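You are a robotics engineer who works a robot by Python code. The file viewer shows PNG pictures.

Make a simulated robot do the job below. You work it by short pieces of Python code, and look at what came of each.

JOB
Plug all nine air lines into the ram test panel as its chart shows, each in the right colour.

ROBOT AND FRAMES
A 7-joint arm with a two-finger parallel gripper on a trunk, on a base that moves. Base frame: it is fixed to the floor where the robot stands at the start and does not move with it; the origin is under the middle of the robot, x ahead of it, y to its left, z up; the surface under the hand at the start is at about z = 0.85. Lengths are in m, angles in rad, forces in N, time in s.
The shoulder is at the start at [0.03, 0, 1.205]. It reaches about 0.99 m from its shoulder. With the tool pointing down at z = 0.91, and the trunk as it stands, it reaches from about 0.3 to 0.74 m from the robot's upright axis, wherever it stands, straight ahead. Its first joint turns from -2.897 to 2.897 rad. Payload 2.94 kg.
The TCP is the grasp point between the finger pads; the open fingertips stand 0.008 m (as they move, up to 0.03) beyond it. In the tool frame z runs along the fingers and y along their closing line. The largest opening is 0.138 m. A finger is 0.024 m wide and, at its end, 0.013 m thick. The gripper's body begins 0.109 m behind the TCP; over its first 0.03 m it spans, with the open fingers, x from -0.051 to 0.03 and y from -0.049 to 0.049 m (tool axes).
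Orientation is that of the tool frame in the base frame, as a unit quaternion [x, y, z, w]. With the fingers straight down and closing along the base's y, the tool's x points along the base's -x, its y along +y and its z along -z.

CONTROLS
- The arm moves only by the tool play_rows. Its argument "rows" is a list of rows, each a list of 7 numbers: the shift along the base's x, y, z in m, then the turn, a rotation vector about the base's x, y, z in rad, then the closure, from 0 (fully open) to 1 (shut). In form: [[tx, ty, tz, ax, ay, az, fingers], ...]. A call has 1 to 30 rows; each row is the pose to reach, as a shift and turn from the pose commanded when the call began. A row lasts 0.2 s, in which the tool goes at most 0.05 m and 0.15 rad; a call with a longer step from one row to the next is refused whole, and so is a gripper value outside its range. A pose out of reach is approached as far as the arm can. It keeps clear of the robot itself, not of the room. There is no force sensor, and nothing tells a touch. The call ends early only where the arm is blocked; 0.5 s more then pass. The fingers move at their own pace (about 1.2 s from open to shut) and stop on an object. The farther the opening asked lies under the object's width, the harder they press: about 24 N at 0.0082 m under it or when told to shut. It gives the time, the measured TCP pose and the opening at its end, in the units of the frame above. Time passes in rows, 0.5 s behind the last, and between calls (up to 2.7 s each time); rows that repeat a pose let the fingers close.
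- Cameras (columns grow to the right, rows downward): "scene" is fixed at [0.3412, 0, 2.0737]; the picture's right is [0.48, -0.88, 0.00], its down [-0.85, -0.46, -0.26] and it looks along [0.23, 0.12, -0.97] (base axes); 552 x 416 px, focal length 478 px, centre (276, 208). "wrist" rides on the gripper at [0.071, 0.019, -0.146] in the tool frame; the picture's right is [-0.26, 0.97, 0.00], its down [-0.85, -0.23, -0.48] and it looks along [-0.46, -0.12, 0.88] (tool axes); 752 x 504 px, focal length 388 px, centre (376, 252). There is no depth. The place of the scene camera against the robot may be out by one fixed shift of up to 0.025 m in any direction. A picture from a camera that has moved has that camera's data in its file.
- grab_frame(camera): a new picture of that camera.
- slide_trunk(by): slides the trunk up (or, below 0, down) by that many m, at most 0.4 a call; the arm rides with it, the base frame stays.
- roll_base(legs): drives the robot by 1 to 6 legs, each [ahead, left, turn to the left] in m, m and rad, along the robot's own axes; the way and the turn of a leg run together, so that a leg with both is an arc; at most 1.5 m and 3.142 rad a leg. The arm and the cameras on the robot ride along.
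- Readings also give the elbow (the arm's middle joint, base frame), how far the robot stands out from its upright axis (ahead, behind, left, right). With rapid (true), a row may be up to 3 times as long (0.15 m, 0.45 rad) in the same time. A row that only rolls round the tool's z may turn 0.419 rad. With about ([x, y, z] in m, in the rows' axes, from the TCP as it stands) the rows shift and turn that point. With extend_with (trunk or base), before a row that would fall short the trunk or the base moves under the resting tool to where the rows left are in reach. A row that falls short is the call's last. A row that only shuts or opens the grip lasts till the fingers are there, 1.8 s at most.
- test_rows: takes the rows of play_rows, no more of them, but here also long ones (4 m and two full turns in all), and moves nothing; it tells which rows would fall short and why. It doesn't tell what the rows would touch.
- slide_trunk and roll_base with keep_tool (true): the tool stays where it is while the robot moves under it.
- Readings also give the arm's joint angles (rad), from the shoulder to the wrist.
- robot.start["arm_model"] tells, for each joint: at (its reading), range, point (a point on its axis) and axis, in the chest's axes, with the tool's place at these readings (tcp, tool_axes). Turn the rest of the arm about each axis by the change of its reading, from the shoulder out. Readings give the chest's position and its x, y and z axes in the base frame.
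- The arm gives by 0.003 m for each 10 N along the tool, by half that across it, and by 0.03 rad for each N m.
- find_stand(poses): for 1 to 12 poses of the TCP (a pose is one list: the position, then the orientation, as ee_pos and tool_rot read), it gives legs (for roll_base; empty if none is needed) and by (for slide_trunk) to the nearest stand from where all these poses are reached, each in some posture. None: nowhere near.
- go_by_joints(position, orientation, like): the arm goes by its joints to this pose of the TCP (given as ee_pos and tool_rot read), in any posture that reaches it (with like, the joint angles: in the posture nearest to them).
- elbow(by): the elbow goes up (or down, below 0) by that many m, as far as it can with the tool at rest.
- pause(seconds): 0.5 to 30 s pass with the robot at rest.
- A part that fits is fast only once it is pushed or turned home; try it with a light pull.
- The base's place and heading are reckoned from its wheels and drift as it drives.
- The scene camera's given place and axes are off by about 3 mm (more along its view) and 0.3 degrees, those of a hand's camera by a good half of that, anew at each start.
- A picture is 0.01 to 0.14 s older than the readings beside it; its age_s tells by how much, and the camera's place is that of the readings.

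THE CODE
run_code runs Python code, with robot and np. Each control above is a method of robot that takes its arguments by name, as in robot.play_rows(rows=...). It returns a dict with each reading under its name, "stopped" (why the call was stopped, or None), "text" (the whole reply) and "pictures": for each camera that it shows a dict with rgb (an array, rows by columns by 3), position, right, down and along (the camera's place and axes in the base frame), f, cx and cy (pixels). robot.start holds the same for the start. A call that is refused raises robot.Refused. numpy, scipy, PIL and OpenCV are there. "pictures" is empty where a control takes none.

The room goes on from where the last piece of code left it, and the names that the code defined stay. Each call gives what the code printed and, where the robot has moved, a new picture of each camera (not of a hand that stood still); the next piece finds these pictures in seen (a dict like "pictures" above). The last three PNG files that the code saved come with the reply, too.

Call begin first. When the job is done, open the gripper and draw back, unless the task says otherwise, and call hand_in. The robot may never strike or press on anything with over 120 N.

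Request:
begin()

```text
The code runs in /workdir/runs/start0.
time_s: 0.0
ee_pos: [0.3355, 0.2776, 1.2524]
tool_rot: [0.0, 1.0, 0.001, -0.001]
gripper_width: 0.1377
joint angles: [-0.66, 0.08, 0.084, 1.693, -0.007, 1.37, 0.744]
elbow: [0.0786, 0.0388, 1.561]
trunk travel left (down, up): [-0.425, 0.029]
robot x, y, heading: [-0.0005, -0.0002, 0.0]
stands out: [0.386, 0.283, 0.37, 0.283]
chest position: [0.0002, -0.0004, 1.2053]
chest axes: [[1.0, 0.0, 0.0], [0.0, 1.0, 0.0], [0.0, 0.0, 1.0]]
at 0 s; pictures: scene, wrist
```

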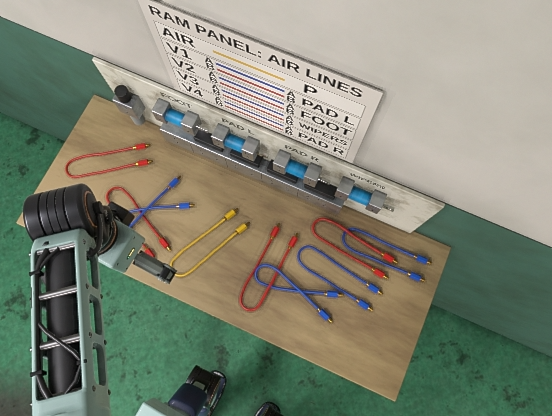

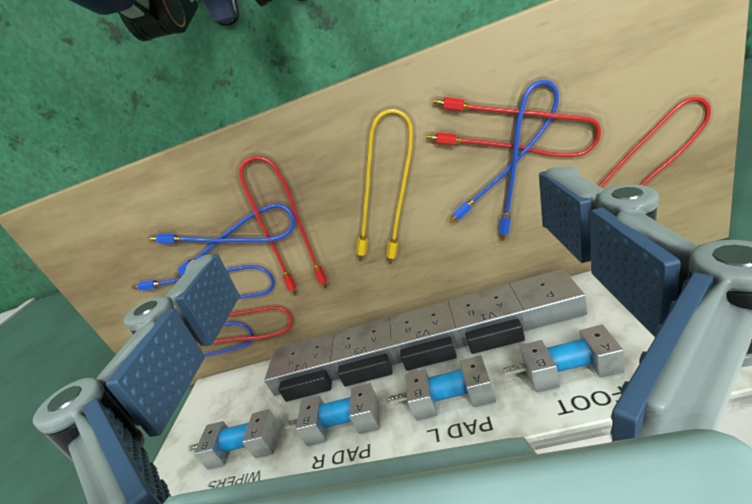

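```python
import numpy as np, cv2
from PIL import Image
s=robot.start
for k,v in s.items():
    if k not in('pictures',): print(k, v)
for c,p in s['pictures'].items():
    print(c,{k:v for k,v in p.items() if k!='rgb'})
im=s['pictures']['scene']['rgb']
Image.fromarray(im).resize((552*3,416*3),Image.LANCZOS).save('a.png')
im=s['pictures']['wrist']['rgb']
Image.fromarray(im[::-1,::-1]).resize((752*2,504*2),Image.LANCZOS).save('b.png')
```

```text
stopped None
text time_s: 0.0
ee_pos: [0.3355, 0.2776, 1.2524]
tool_rot: [0.0, 1.0, 0.001, -0.001]
gripper_width: 0.1377
joint angles: [-0.66, 0.08, 0.084, 1.693, -0.007, 1.37, 0.744]
elbow: [0.0786, 0.0388, 1.561]
trunk travel left (down, up): [-0.425, 0.029]
robot x, y, heading: [-0.0005, -0.0002, 0.0]
stands out: [0.386, 0.283, 0.37, 0.283]
chest position: [0.0002, -0.0004, 1.2053]
chest axes: [[1.0, 0.0, 0.0], [0.0, 1.0, 0.0], [0.0, 0.0, 1.0]]
time_s 0.0
ee_pos [0.3355, 0.2776, 1.2524]
tool_rot [0.0, 1.0, 0.001, -0.001]
gripper_width 0.1377
joint angles [-0.66, 0.08, 0.084, 1.693, -0.007, 1.37, 0.744]
elbow [0.0786, 0.0388, 1.561]
trunk travel left (down, up) [-0.425, 0.029]
robot x, y, heading [-0.0005, -0.0002, 0.0]
stands out [0.386, 0.283, 0.37, 0.283]
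chest position [0.0002, -0.0004, 1.2053]
chest axes [[1.0, 0.0, 0.0], [0.0, 1.0, 0.0], [0.0, 0.0, 1.0]]
arm_model {'at': [-0.65886, 0.07959, 0.08343, 1.69314, -0.00681, 1.36921, 0.74334], 'range': [[-2.86234, 2.86234], [-1.46608, 2.05949], [-2.56563, 2.56563], [0.03491, 2.56563], [-2.86234, 2.86234], [-2.00713, 2.00713], [-3.00197, 3.00197]], 'point': [[0.03, 0.0, -0.14], [0.03, 0.0, 0.0], [0.0368, 0.0053, 0.1077], [0.0777, 0.0406, 0.3562], [0.1637, 0.1193, 0.3672], [0.3354, 0.2771, 0.3196], [0.3354, 0.2771, 0.2496]], 'axis': [[0.0, 0.0, -1.0], [-0.6122, 0.7907, 0.0], [0.0628, 0.0487, 0.9968], [-0.6758, 0.7371, 0.0066], [0.7213, 0.6631, -0.2002], [-0.6768, 0.7362, 0.0], [0.0, 0.0, -1.0]], 'slides': [False, False, False, False, False, False, False], 'tcp': [0.3354, 0.2771, 0.0476], 'tool_axes': [[-1.0, 0.0, 0.0], [0.0, 1.0, 0.0], [0.0, 0.0, -1.0]]}
scene {'position': array([0.3412, 0.    , 2.0737]), 'right': array([ 0.48  , -0.8773,  0.    ]), 'down': array([-0.8472, -0.4635, -0.2595]), 'along': array([ 0.2277,  0.1246, -0.9657]), 'f': 477.6, 'cx': 276.0, 'cy': 208.0, 'age_s': 0.112}
wrist {'position': array([0.2649, 0.2972, 1.3991]), 'right': array([ 2.606e-01,  9.655e-01, -6.000e-04]), 'down': array([ 0.849 , -0.2288,  0.4763]), 'along': array([ 0.4598, -0.1246, -0.8793]), 'f': 388.3, 'cx': 376.0, 'cy': 252.0, 'age_s': 0.098}
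at 0 s; pictures: a.png, b.png
```

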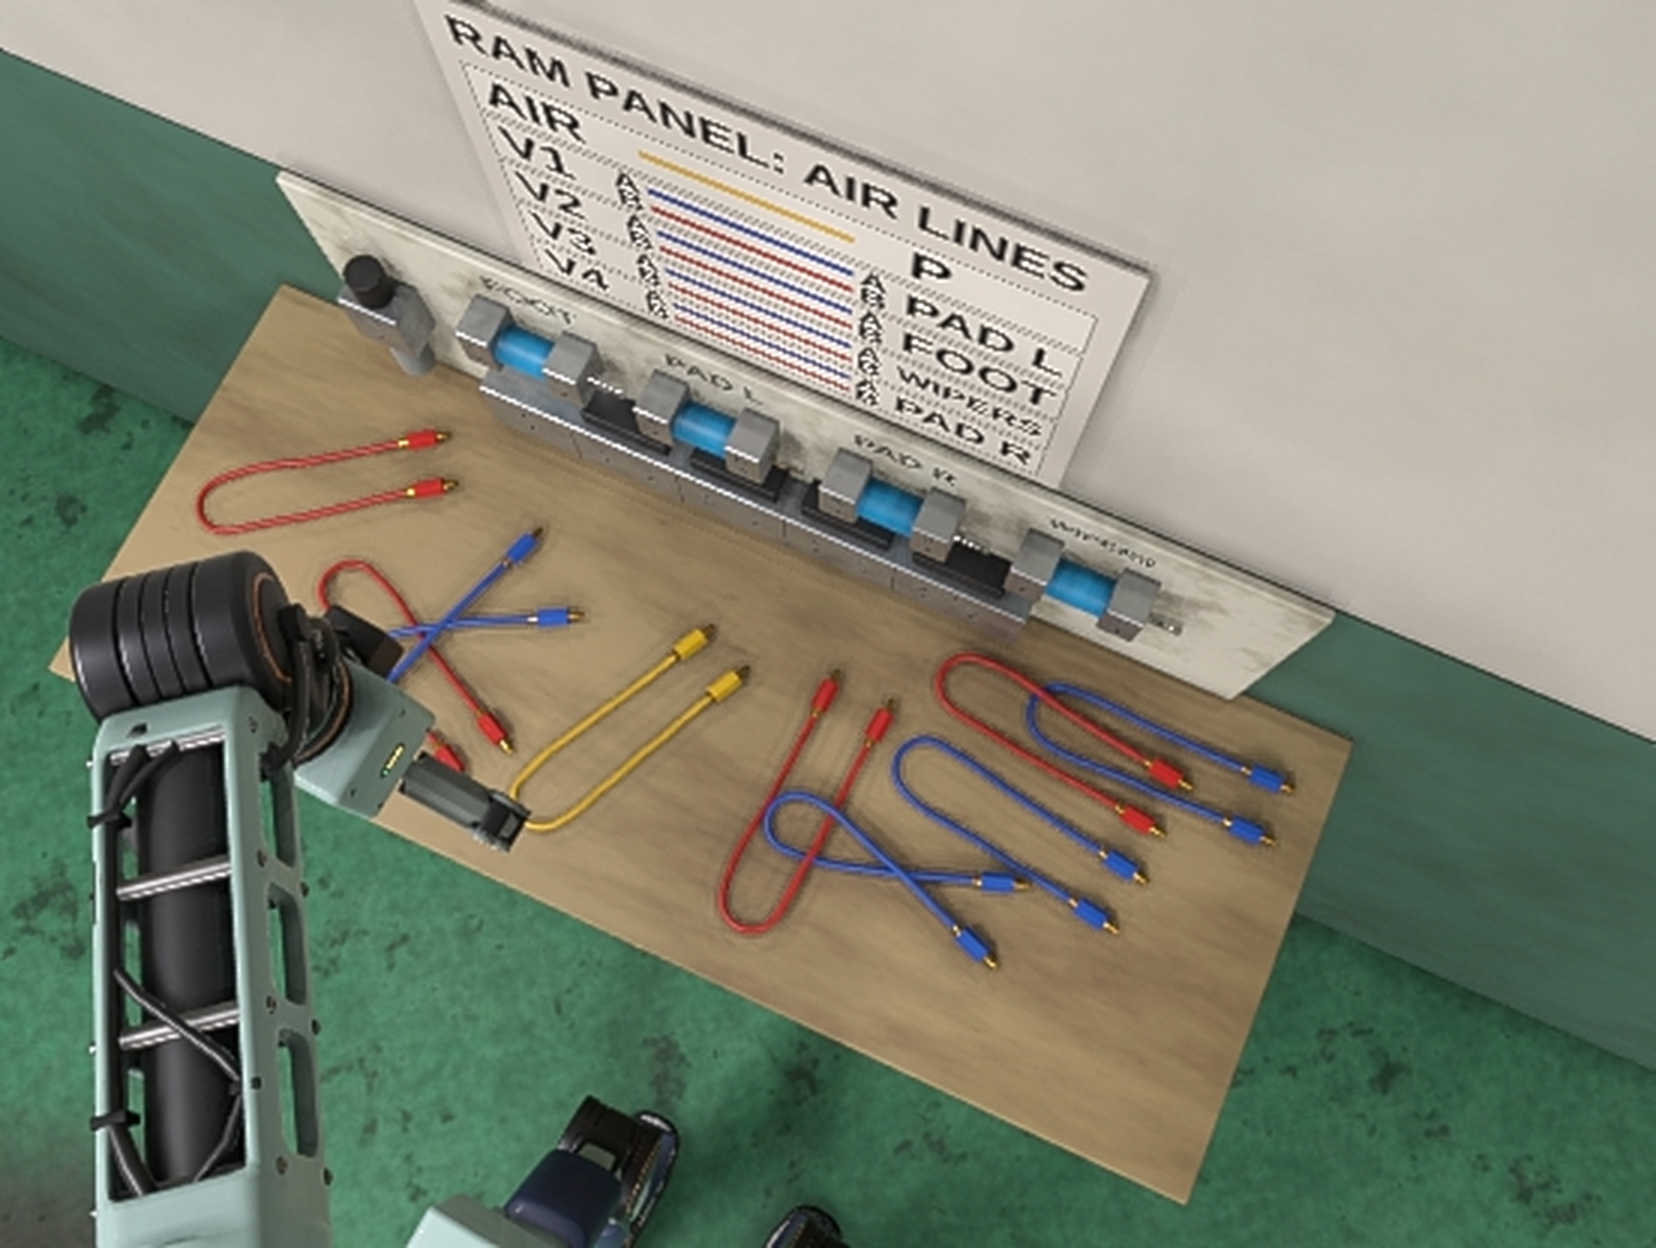

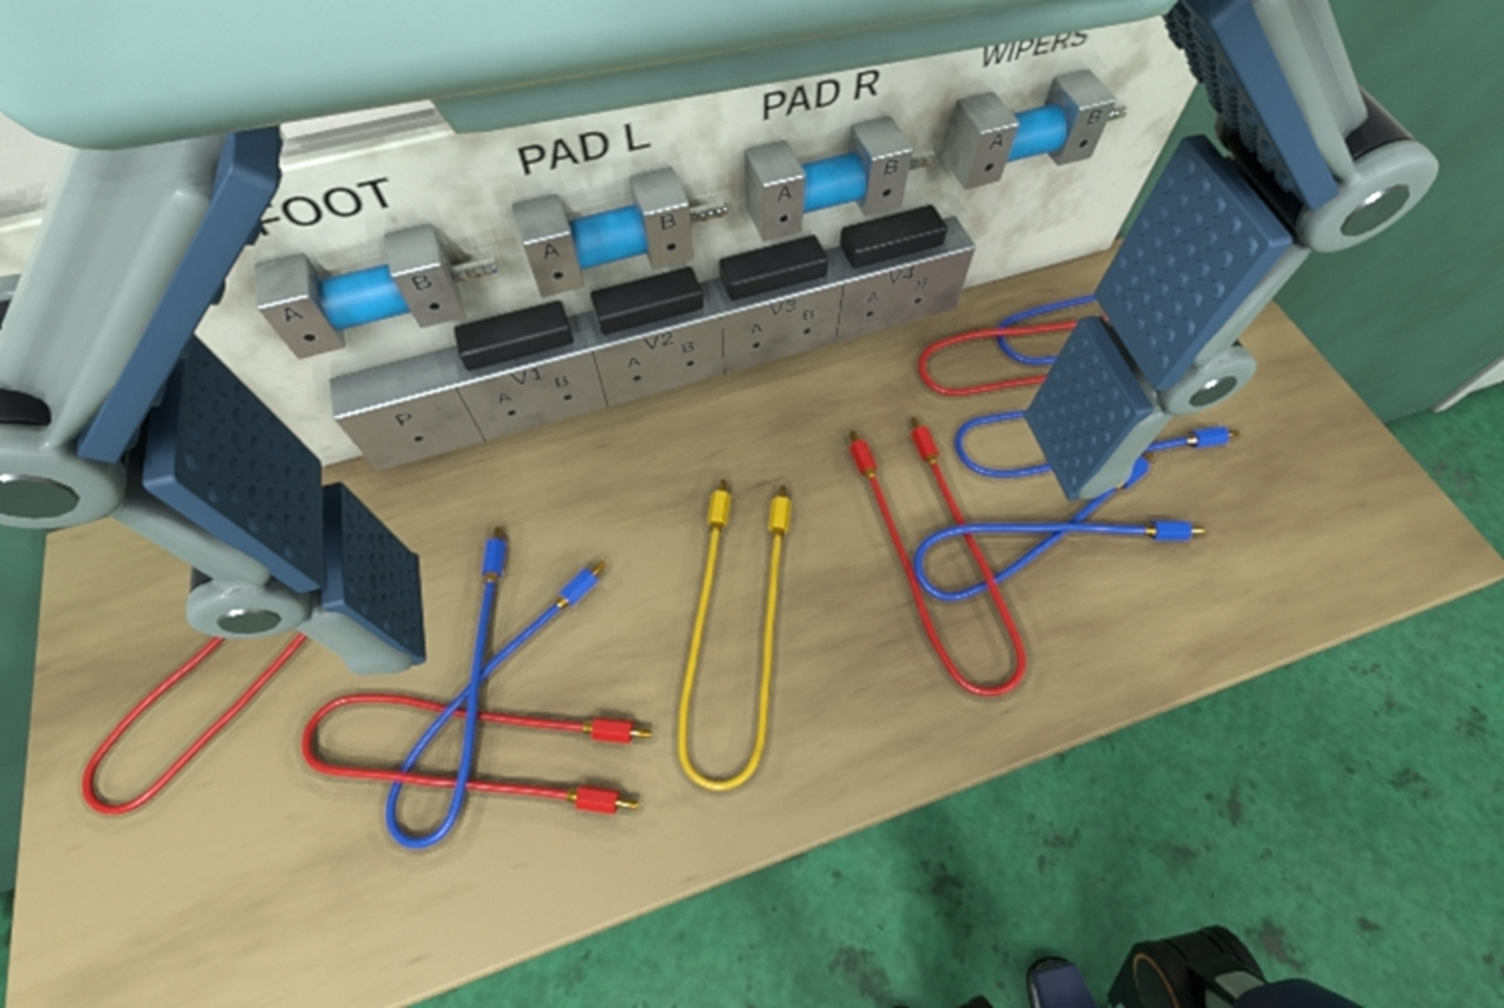

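```python
from scipy.spatial.transform import Rotation as Rot, Slerp
np.set_printoptions(precision=4,suppress=True,linewidth=150)
def ray(p,u,v):
    d=p['along']+p['right']*(u-p['cx'])/p['f']+p['down']*(v-p['cy'])/p['f']
    return np.array(p['position']),d/np.linalg.norm(d)
def proj(p,X):
    d=np.asarray(X)-p['position']; z=d@p['along']
    return np.stack([p['cx']+p['f']*(d@p['right'])/z,p['cy']+p['f']*(d@p['down'])/z],-1)
def onz(p,u,v,z):
    o,d=ray(p,u,v); return o+d*(z-o[2])/d[2]
def onx(p,u,v,x):
    o,d=ray(p,u,v); return o+d*(x-o[0])/d[0]
def tri(obs):
    A=np.zeros((3,3));b=np.zeros(3)
    for p,u,v in obs:
        o,d=ray(p,u,v);M=np.eye(3)-np.outer(d,d);A+=M;b+=M@o
    X=np.linalg.solve(A,b)
    return X,[np.round(proj(p,X)-[u,v],1) for p,u,v in obs]
S0=s['pictures']['scene'];W0=s['pictures']['wrist']
def w(u,v): return (W0,752-u/2,504-v/2)
def sc(u,v): return (S0,u/3,v/3)
print('yel1',tri([w(720,508),sc(690,643)]))
print('yel2',tri([w(780,513),sc(727,685)]))
print('manif TL',tri([w(334,413),sc(481,388)]))
print('manif TR',tri([w(973,246),sc(1026,622)]))
print('WIP B',tri([w(1083,143),sc(1118,626)]))
print('PADR B',tri([w(886,192),sc(929,547)]))
for n,(u,v) in dict(c1=(50,665),c2=(283,284),c3=(1352,742),c4=(1185,1203)).items(): print(n,onz(*sc(u,v),0.85))
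```

```text
yel1 (array([0.5505, 0.2496, 0.8652]), [array([2.5, 1.4]), array([0.6, 1.5])])
yel2 (array([0.5344, 0.2043, 0.8632]), [array([1.7, 1.2]), array([0.3, 1.2])])
manif TL (array([0.6462, 0.5002, 0.951 ]), [array([2. , 0.1]), array([0.8, 0.5])])
manif TR (array([0.6826, 0.0029, 0.9507]), [array([1.4, 0.9]), array([0.3, 1. ])])
WIP B (array([ 0.6868, -0.061 ,  1.0302]), [array([2.9, 1.9]), array([0.5, 2.1])])
PADR B (array([0.6756, 0.0932, 1.0287]), [array([2.5, 1.4]), array([0.6, 1.6])])
c1 [0.2693 0.739  0.85  ]
c2 [0.6744 0.7692 0.85  ]
c3 [ 0.7546 -0.2906  0.85  ]
c4 [ 0.3468 -0.3215  0.85  ]
at 0 s; pictures: none, as the robot has not moved
```

```python
R0=np.array([[-1,0,0],[0,1,0],[0,0,-1.]]).T
def ori(yaw,pitch,roll=0):
    return Rot.from_euler('z',yaw,degrees=True)*Rot.from_euler('y',-pitch,degrees=True)*Rot.from_matrix(R0)*Rot.from_euler('z',roll,degrees=True)
class St: pass
G=St()
G.pos=np.array(s['ee_pos']);G.rot=Rot.from_quat(s['tool_rot']);G.grip=0.0;G.last=s
G.cp=G.pos.copy();G.cr=G.rot
def upd(r,sync=False):
    G.last=r;G.pos=np.array(r['ee_pos']);G.rot=Rot.from_quat(r['tool_rot'])
    if r.get('stopped') or sync: G.cp=G.pos.copy();G.cr=G.rot
    if r.get('stopped'): print('STOPPED',r['stopped'])
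def mkrows(wps,v=0.04,wv=0.12,p0=None,r0=None):
    p0=G.cp if p0 is None else p0; r0=G.cr if r0 is None else r0
    out=[];p=p0;r=r0
    for wp in wps:
        P,R=np.array(wp[0],float),wp[1]
        d=(R*r.inv()).as_rotvec()
        n=max(1,int(np.ceil(max(np.linalg.norm(P-p)/v,np.linalg.norm(d)/wv))))
        for i in range(1,n+1):
            out.append((p+(P-p)*i/n,Rot.from_rotvec(d*i/n)*r))
        p,r=P,R
    return out
def play(poses,grip=None,**kw):
    if grip is not None: G.grip=grip
    for i in range(0,len(poses),30):
        ch=poses[i:i+30]
        rows=[[*map(float,P-G.cp),*map(float,(R*G.cr.inv()).as_rotvec()),float(G.grip)] for P,R in ch]
        r=robot.play_rows(rows=rows,**kw)
        G.cp,G.cr=ch[-1][0].copy(),ch[-1][1]
        upd(r)
        if r.get('stopped'): print(r['text']);return r
    return r
def go(P=None,R=None,grip=None,v=0.04,wv=0.12,hold=0,**kw):
    P=G.cp if P is None else P;R=G.cr if R is None else R
    ps=mkrows([(P,R)],v,wv); ps+= [ps[-1]]*hold
    r=play(ps,grip,**kw); stat(); return r
def stat():
    print('pos',G.pos,'err mm',np.round((G.pos-G.cp)*1000,1),'rot err',np.round(np.degrees((G.rot*G.cr.inv()).as_rotvec()),2),'w',G.last['gripper_width'],'q',G.last['joint angles'])
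def test(wps):
    ps=mkrows(wps,0.3,0.8)
    rows=[[*map(float,P-G.cp),*map(float,(R*G.cr.inv()).as_rotvec()),float(G.grip)] for P,R in ps]
    r=robot.test_rows(rows=rows);print(r['text']);return r
def grab(c='wrist'):
    r=robot.grab_frame(camera=c);return r['pictures'][c]
def show(p,name='a.png',box=None,k=2,flip=False):
    im=p['rgb']
    if box is not None:
        x0,y0,x1,y1=box; im=im[max(0,y0):y1,max(0,x0):x1]
    if flip: im=im[::-1,::-1]
    Image.fromarray(np.ascontiguousarray(im)).resize((int(im.shape[1]*k),int(im.shape[0]*k)),Image.BICUBIC).save(name)
test([([0.42,0.25,1.25],ori(0,65))])
```

```text
every row is in reach
at 0 s; pictures: scene, wrist
```

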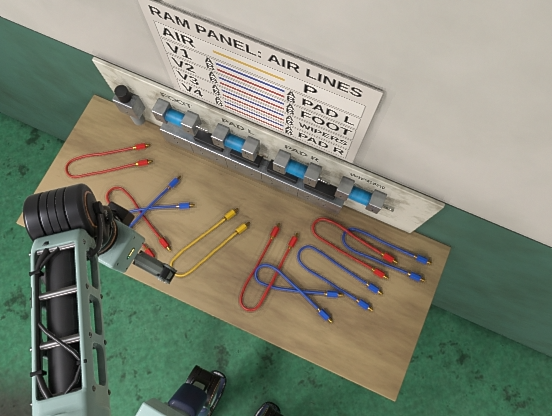

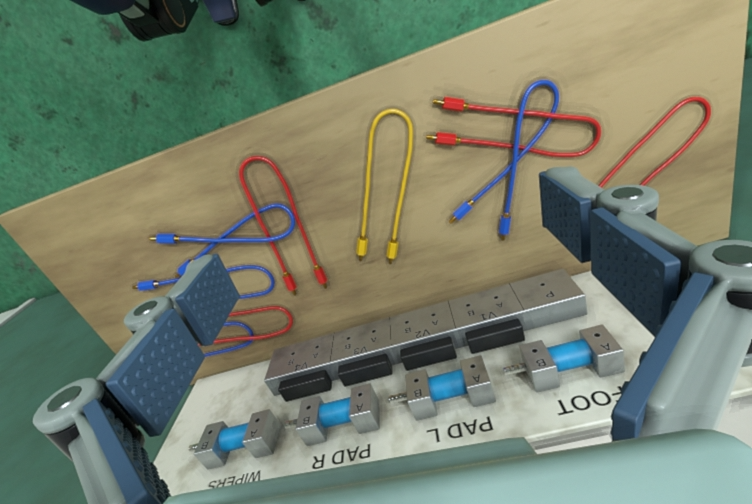

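```python
r=go([0.44,0.27,1.27],ori(4,62))
p=grab();Wchart=p
show(p,'a.png',flip=True)
```

```text
pos [0.4394 0.2703 1.27  ] err mm [-0.6  0.3  0. ] rot err [-0.25 -0.17 -0.01] w 0.1377 q [0.855, 0.309, 2.0, 2.272, -1.595, 1.086, 1.96]
at 5 s; pictures: scene, wrist, a.png
```

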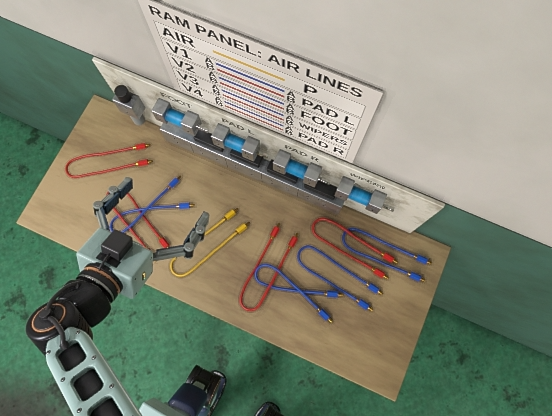

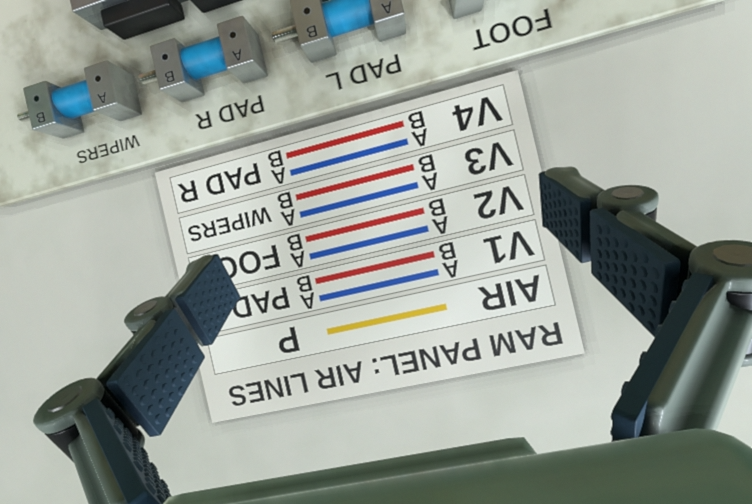

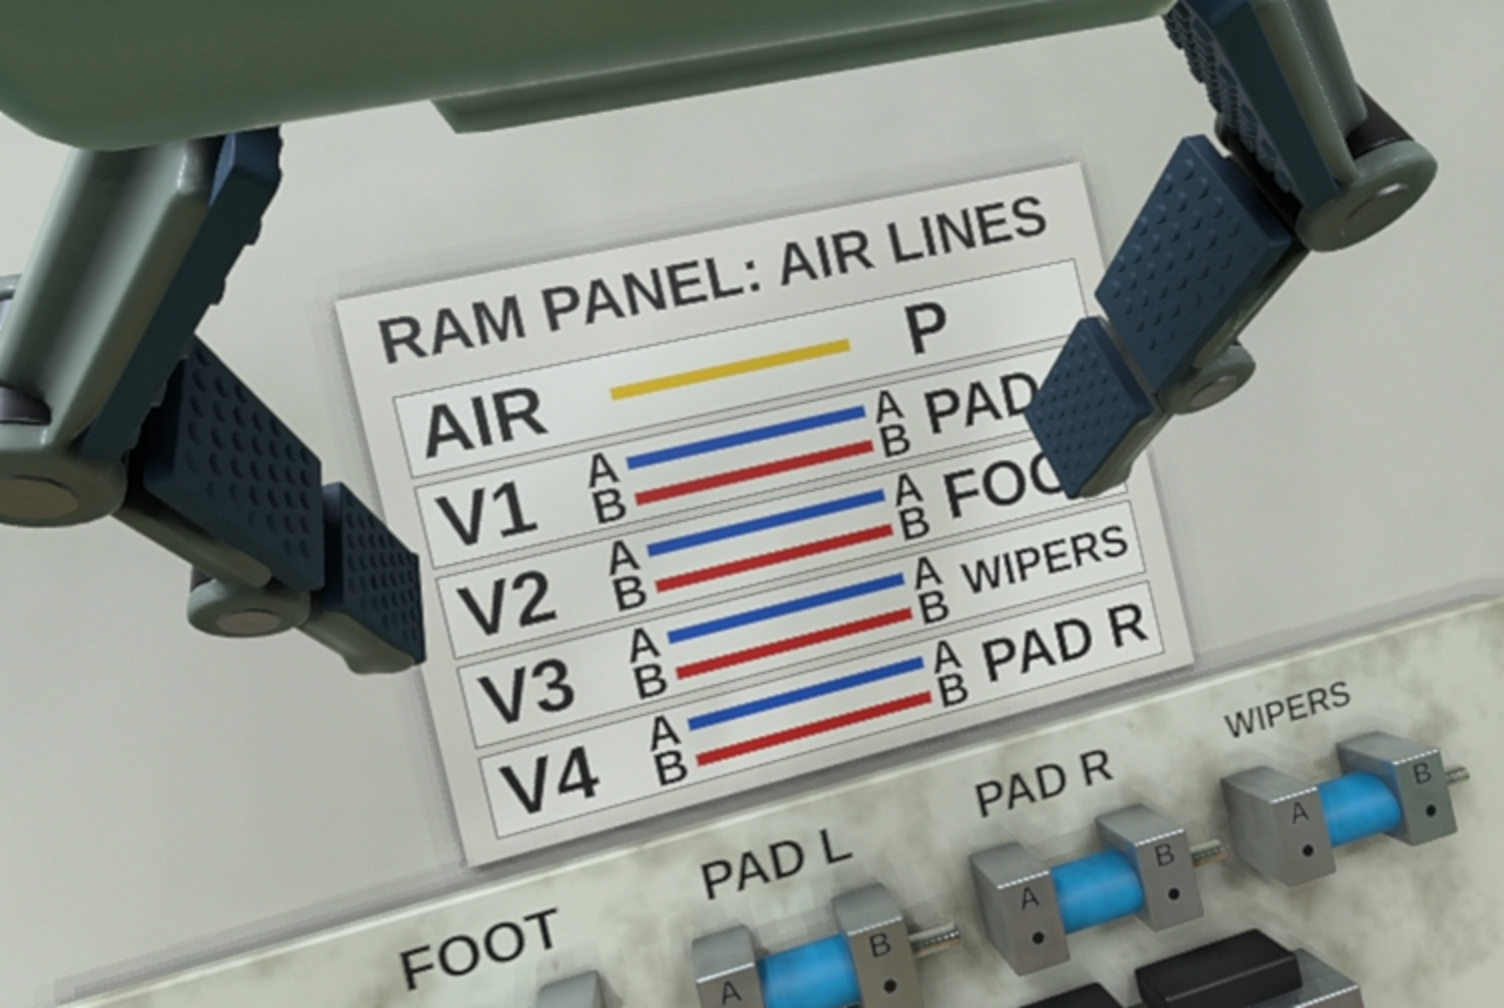

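```python
print(G.last['text'])
print(onz(*sc(665,1112),0.05),onz(*sc(800,1208),0.05),onz(*sc(600,1100),0.4))
r=go([0.40,0.10,1.15],ori(0,30))
print(r['text'])
```

```text
time_s: 5.1
ee_pos: [0.4394, 0.2703, 1.27]
tool_rot: [-0.031, 0.856, 0.016, 0.516]
gripper_width: 0.1377
joint angles: [0.855, 0.309, 2.0, 2.272, -1.595, 1.086, 1.96]
elbow: [0.1152, -0.0499, 1.5517]
joints allow a turn about the tool's z of: [1.047, -4.887]
trunk travel left (down, up): [-0.425, 0.029]
robot x, y, heading: [-0.0005, -0.0002, 0.0]
stands out: [0.458, 0.283, 0.359, 0.283]
chest position: [-0.0006, 0.0007, 1.2041]
chest axes: [[1.0, 0.0, 0.0001], [0.0, 1.0, -0.0002], [-0.0001, 0.0002, 1.0]]
[0.1195 0.1277 0.05  ] [ 0.1013 -0.0891  0.05  ] [0.1341 0.1754 0.4   ]
pos [0.3994 0.1007 1.1487] err mm [-0.6  0.7 -1.3] rot err [ 0.3  -0.02  0.2 ] w 0.1377 q [1.187, 0.845, 2.066, 2.433, -1.297, 1.201, 1.492]
time_s: 6.8
ee_pos: [0.3994, 0.1007, 1.1487]
tool_rot: [-0.001, 0.966, 0.003, 0.259]
gripper_width: 0.1377
joint angles: [1.187, 0.845, 2.066, 2.433, -1.297, 1.201, 1.492]
elbow: [0.1567, -0.2284, 1.456]
joints allow a turn about the tool's z of: [1.92, -4.538]
trunk travel left (down, up): [-0.425, 0.029]
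robot x, y, heading: [-0.0005, -0.0002, 0.0]
stands out: [0.414, 0.283, 0.283, 0.3]
chest position: [-0.0005, 0.0006, 1.2041]
chest axes: [[1.0, 0.0, 0.0], [0.0, 1.0, -0.0002], [0.0, 0.0002, 1.0]]
at 7 s; pictures: scene, wrist
```

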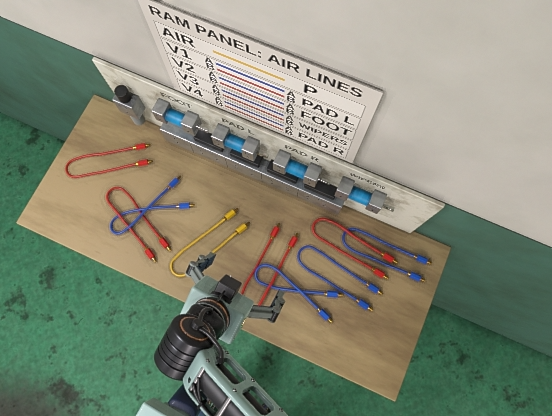

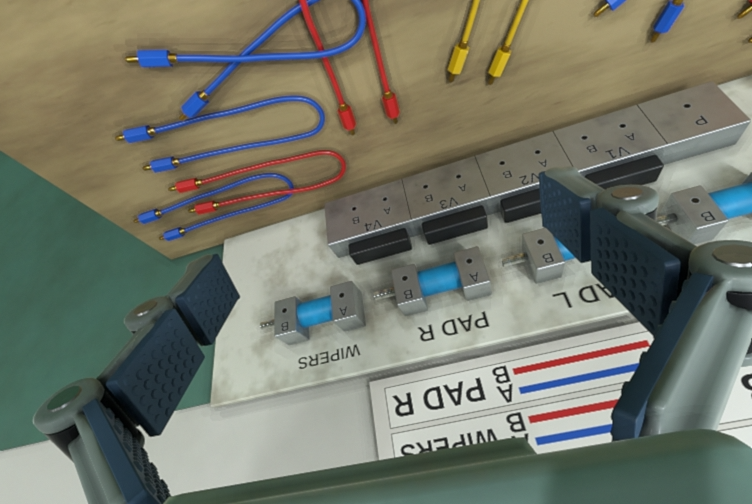

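```python
r=robot.roll_base(legs=[[-0.04,0.0,0.0],[-0.008,0.19,0.073]]);upd(r,True);print(r['text'])
```

```text
time_s: 9.7
ee_pos: [0.3342, 0.3269, 1.1488]
tool_rot: [-0.037, 0.965, 0.011, 0.258]
gripper_width: 0.1377
joint angles: [1.185, 0.84, 2.068, 2.431, -1.293, 1.203, 1.494]
elbow: [0.1161, -0.0206, 1.457]
trunk travel left (down, up): [-0.424, 0.029]
robot x, y, heading: [-0.0575, 0.1925, 0.077]
stands out: [0.414, 0.283, 0.283, 0.299]
chest position: [-0.055, 0.195, 1.2035]
chest axes: [[0.9971, 0.0757, 0.0], [-0.0757, 0.9971, 0.0002], [0.0, -0.0002, 1.0]]
at 10 s; pictures: scene, wrist
```

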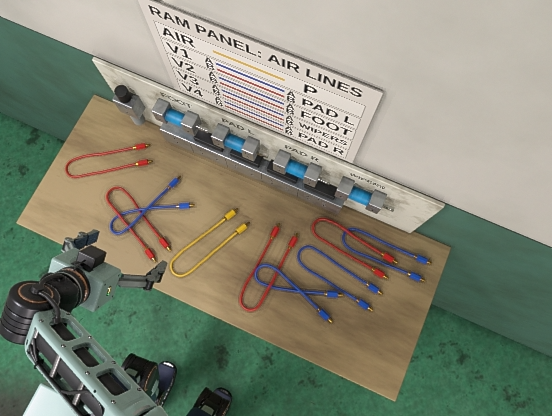

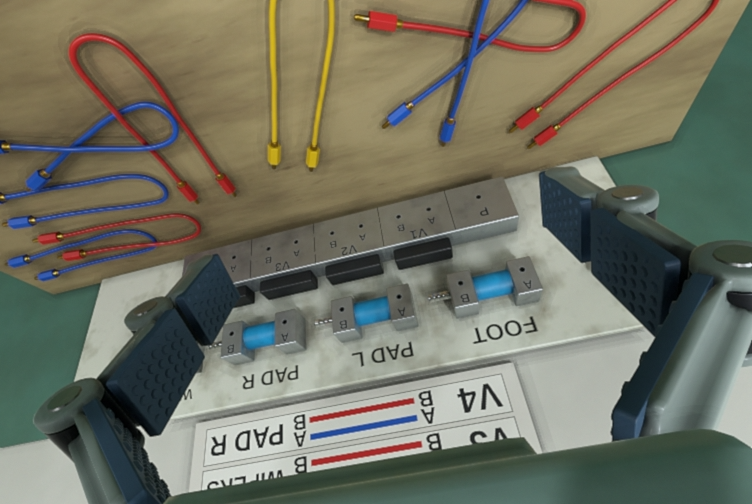

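```python
V=[]
def snap():
    r=robot.grab_frame(camera='wrist');p=r['pictures']['wrist']
    p['tp']=G.pos.copy();p['tr']=G.rot
    if 'ee_pos' in r: p['tp']=np.array(r['ee_pos']);p['tr']=Rot.from_quat(r['tool_rot'])
    V.append(p);return p
go([0.50,0.52,1.03],ori(4,42));p=snap();show(p,'a.png',flip=True)
print({k:v for k,v in robot.grab_frame(camera='wrist').items() if k!='pictures'})
go([0.52,0.28,1.03],ori(4,42));p=snap();show(p,'b.png',flip=True)
go([0.54,0.04,1.03],ori(4,42));p=snap();show(p,'c.png',flip=True)
```

```text
pos [0.5005 0.5184 1.0322] err mm [ 0.5 -1.6  2.2] rot err [-0.24 -0.1  -0.17] w 0.1377 q [0.182, 0.97, 1.152, 1.916, -1.895, 1.124, 1.878]
{'stopped': None, 'text': 'taken', 'taken': ''}
pos [0.5208 0.2788 1.0288] err mm [ 0.8 -1.2 -1.2] rot err [-0.   -0.09  0.17] w 0.1377 q [0.867, 0.819, 1.189, 2.238, -2.093, 0.747, 1.775]
pos [0.5414 0.0379 1.029 ] err mm [ 1.4 -2.1 -1. ] rot err [ 0.   -0.24  0.17] w 0.1377 q [1.239, 0.716, 0.915, 2.061, -1.984, 0.141, 1.3]
at 16 s; pictures: scene, wrist, a.png, b.png, c.png
```

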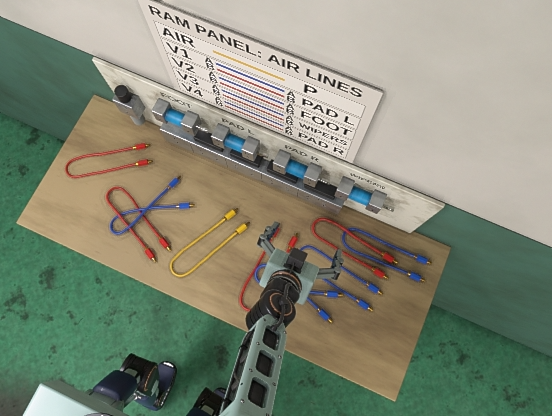

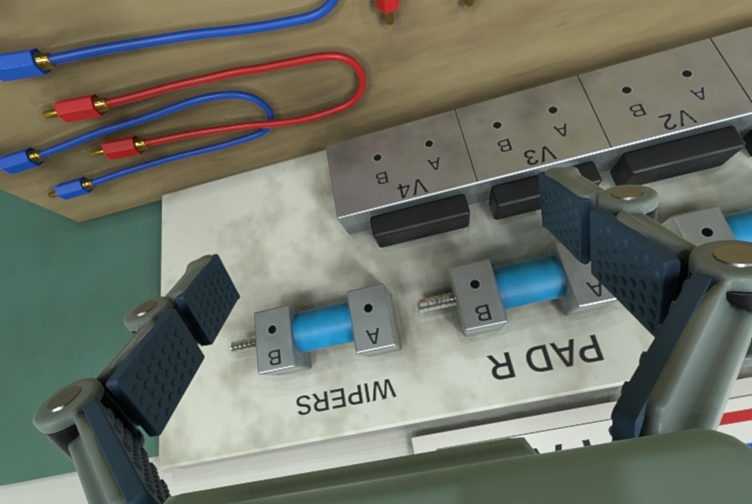

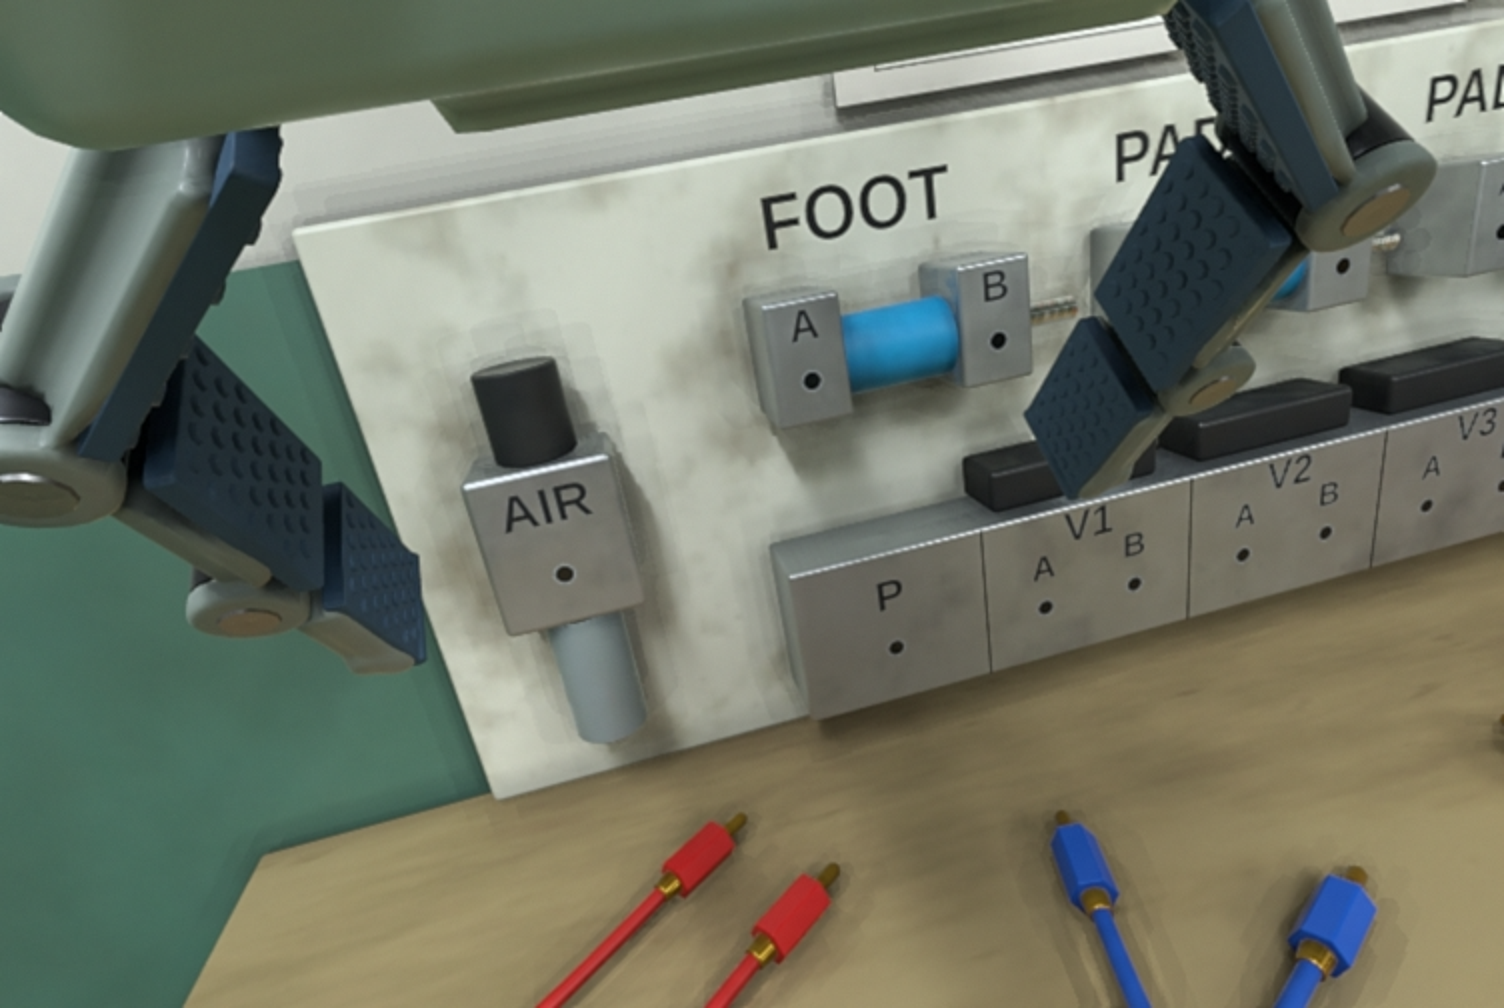

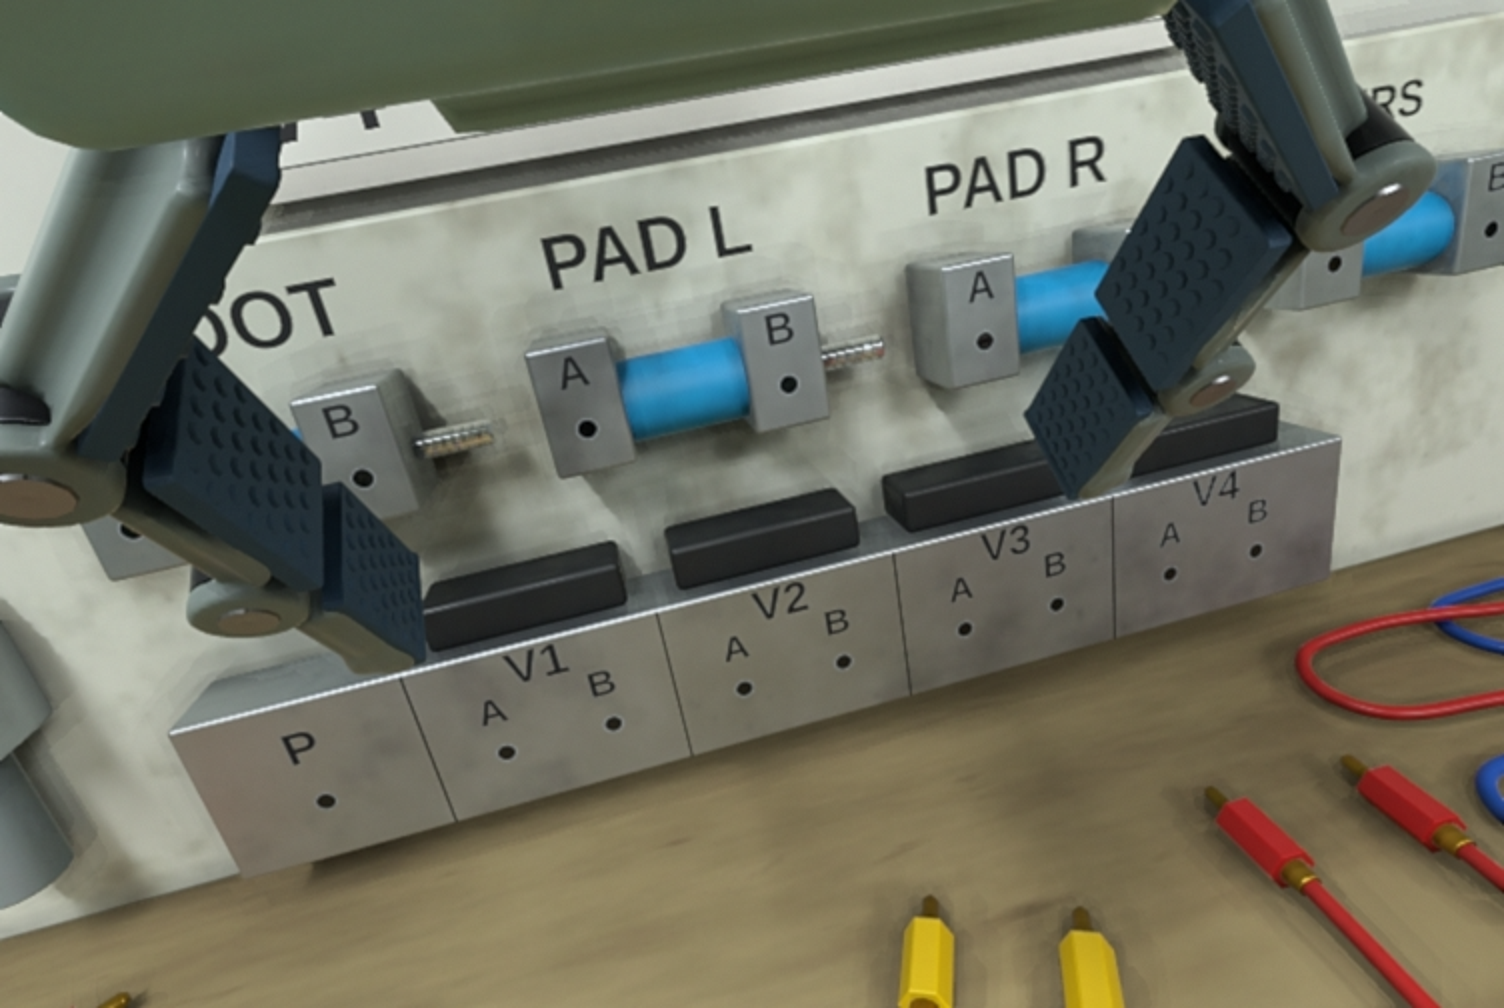

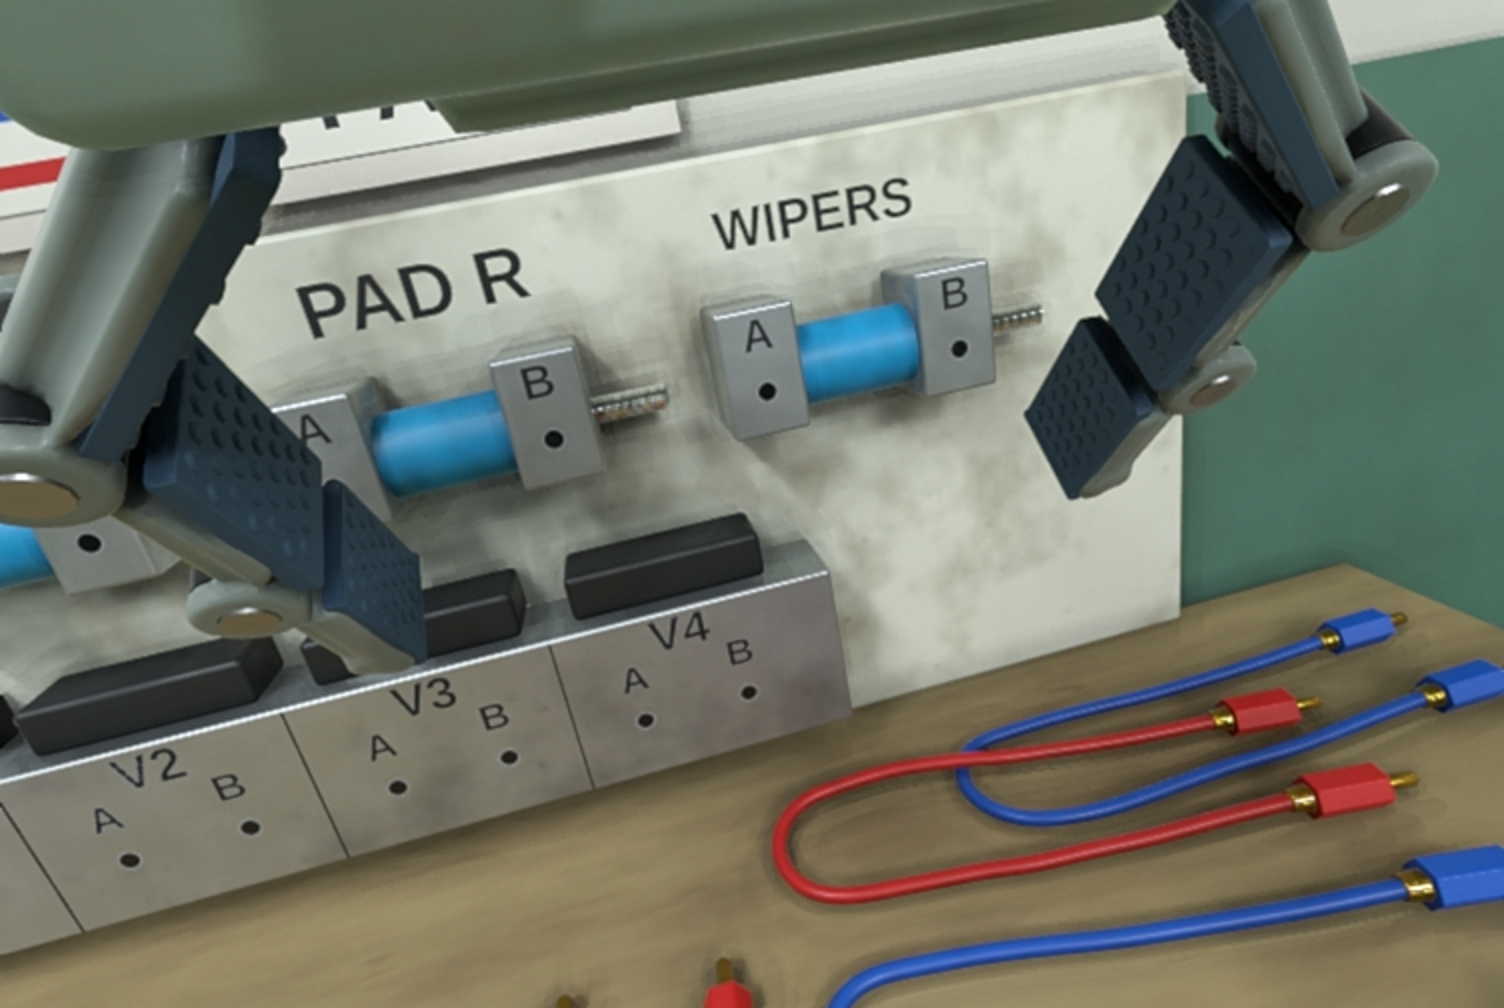

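```python
for P,R in [([0.58,0.02,0.97],ori(4,50)),([0.57,0.10,1.06],ori(-20,35)),([0.57,0.15,0.97],ori(25,45)),([0.57,0.25,1.00],ori(4,55,25)),([0.56,0.33,1.00],ori(4,45,-25)),([0.55,0.42,0.97],ori(-20,50)),([0.55,0.50,1.06],ori(25,35)),([0.55,0.60,0.99],ori(4,45)),([0.45,0.35,1.00],ori(4,50))]:
    go(P,R,hold=2);snap()
print(len(V))
ims=[cv2.resize(p['rgb'][::-1,::-1],(564,378),interpolation=cv2.INTER_AREA) for p in V[3:12]]
Image.fromarray(np.vstack([np.hstack(ims[i*3:i*3+3]) for i in range(3)])).save('a.png')
```

```text
pos [0.5806 0.0166 0.9715] err mm [ 0.6 -3.4  1.5] rot err [-0.04 -0.21 -0.1 ] w 0.1377 q [1.368, 1.183, 1.1, 1.981, -2.464, 0.396, 1.384]
pos [0.568  0.0969 1.0624] err mm [-2.  -3.1  2.4] rot err [ 0.19 -0.14 -0.21] w 0.1377 q [1.04, 0.791, 1.157, 1.943, -1.595, 0.777, 1.422]
pos [0.5704 0.1483 0.9687] err mm [ 0.4 -1.7 -1.3] rot err [ 0.13 -0.01  0.05] w 0.1377 q [1.141, 1.014, 0.981, 1.986, -2.089, 0.145, 1.025]
pos [0.568  0.2493 1.0011] err mm [-2.  -0.7  1.1] rot err [ 0.28 -0.   -0.44] w 0.1377 q [1.058, 1.567, 1.429, 2.218, -2.611, 1.18, 1.876]
pos [0.5584 0.3286 1.0007] err mm [-1.6 -1.4  0.7] rot err [-0.13 -0.03 -0.08] w 0.1377 q [0.763, 1.21, 1.309, 2.108, -2.246, 1.08, 1.223]
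pos [0.5491 0.4181 0.9699] err mm [-0.9 -1.9 -0.1] rot err [ 0.02 -0.27 -0.31] w 0.1377 q [0.295, 1.452, 1.316, 1.847, -2.32, 1.676, 2.033]
pos [0.5509 0.4992 1.062 ] err mm [ 0.9 -0.8  2. ] rot err [ 0.22 -0.26  0.24] w 0.1377 q [0.471, 1.34, 1.59, 1.782, -1.869, 1.201, 1.054]
pos [0.5493 0.5976 0.9916] err mm [-0.7 -2.4  1.6] rot err [-0.09 -0.08 -0.19] w 0.1377 q [0.051, 1.431, 1.379, 1.59, -2.232, 1.4, 1.672]
pos [0.4491 0.3506 1.0001] err mm [-0.9  0.6  0.1] rot err [0.17 0.06 0.25] w 0.1377 q [0.763, 1.325, 1.363, 2.463, -2.452, 1.445, 1.887]
12
at 31 s; pictures: scene, wrist, a.png
```

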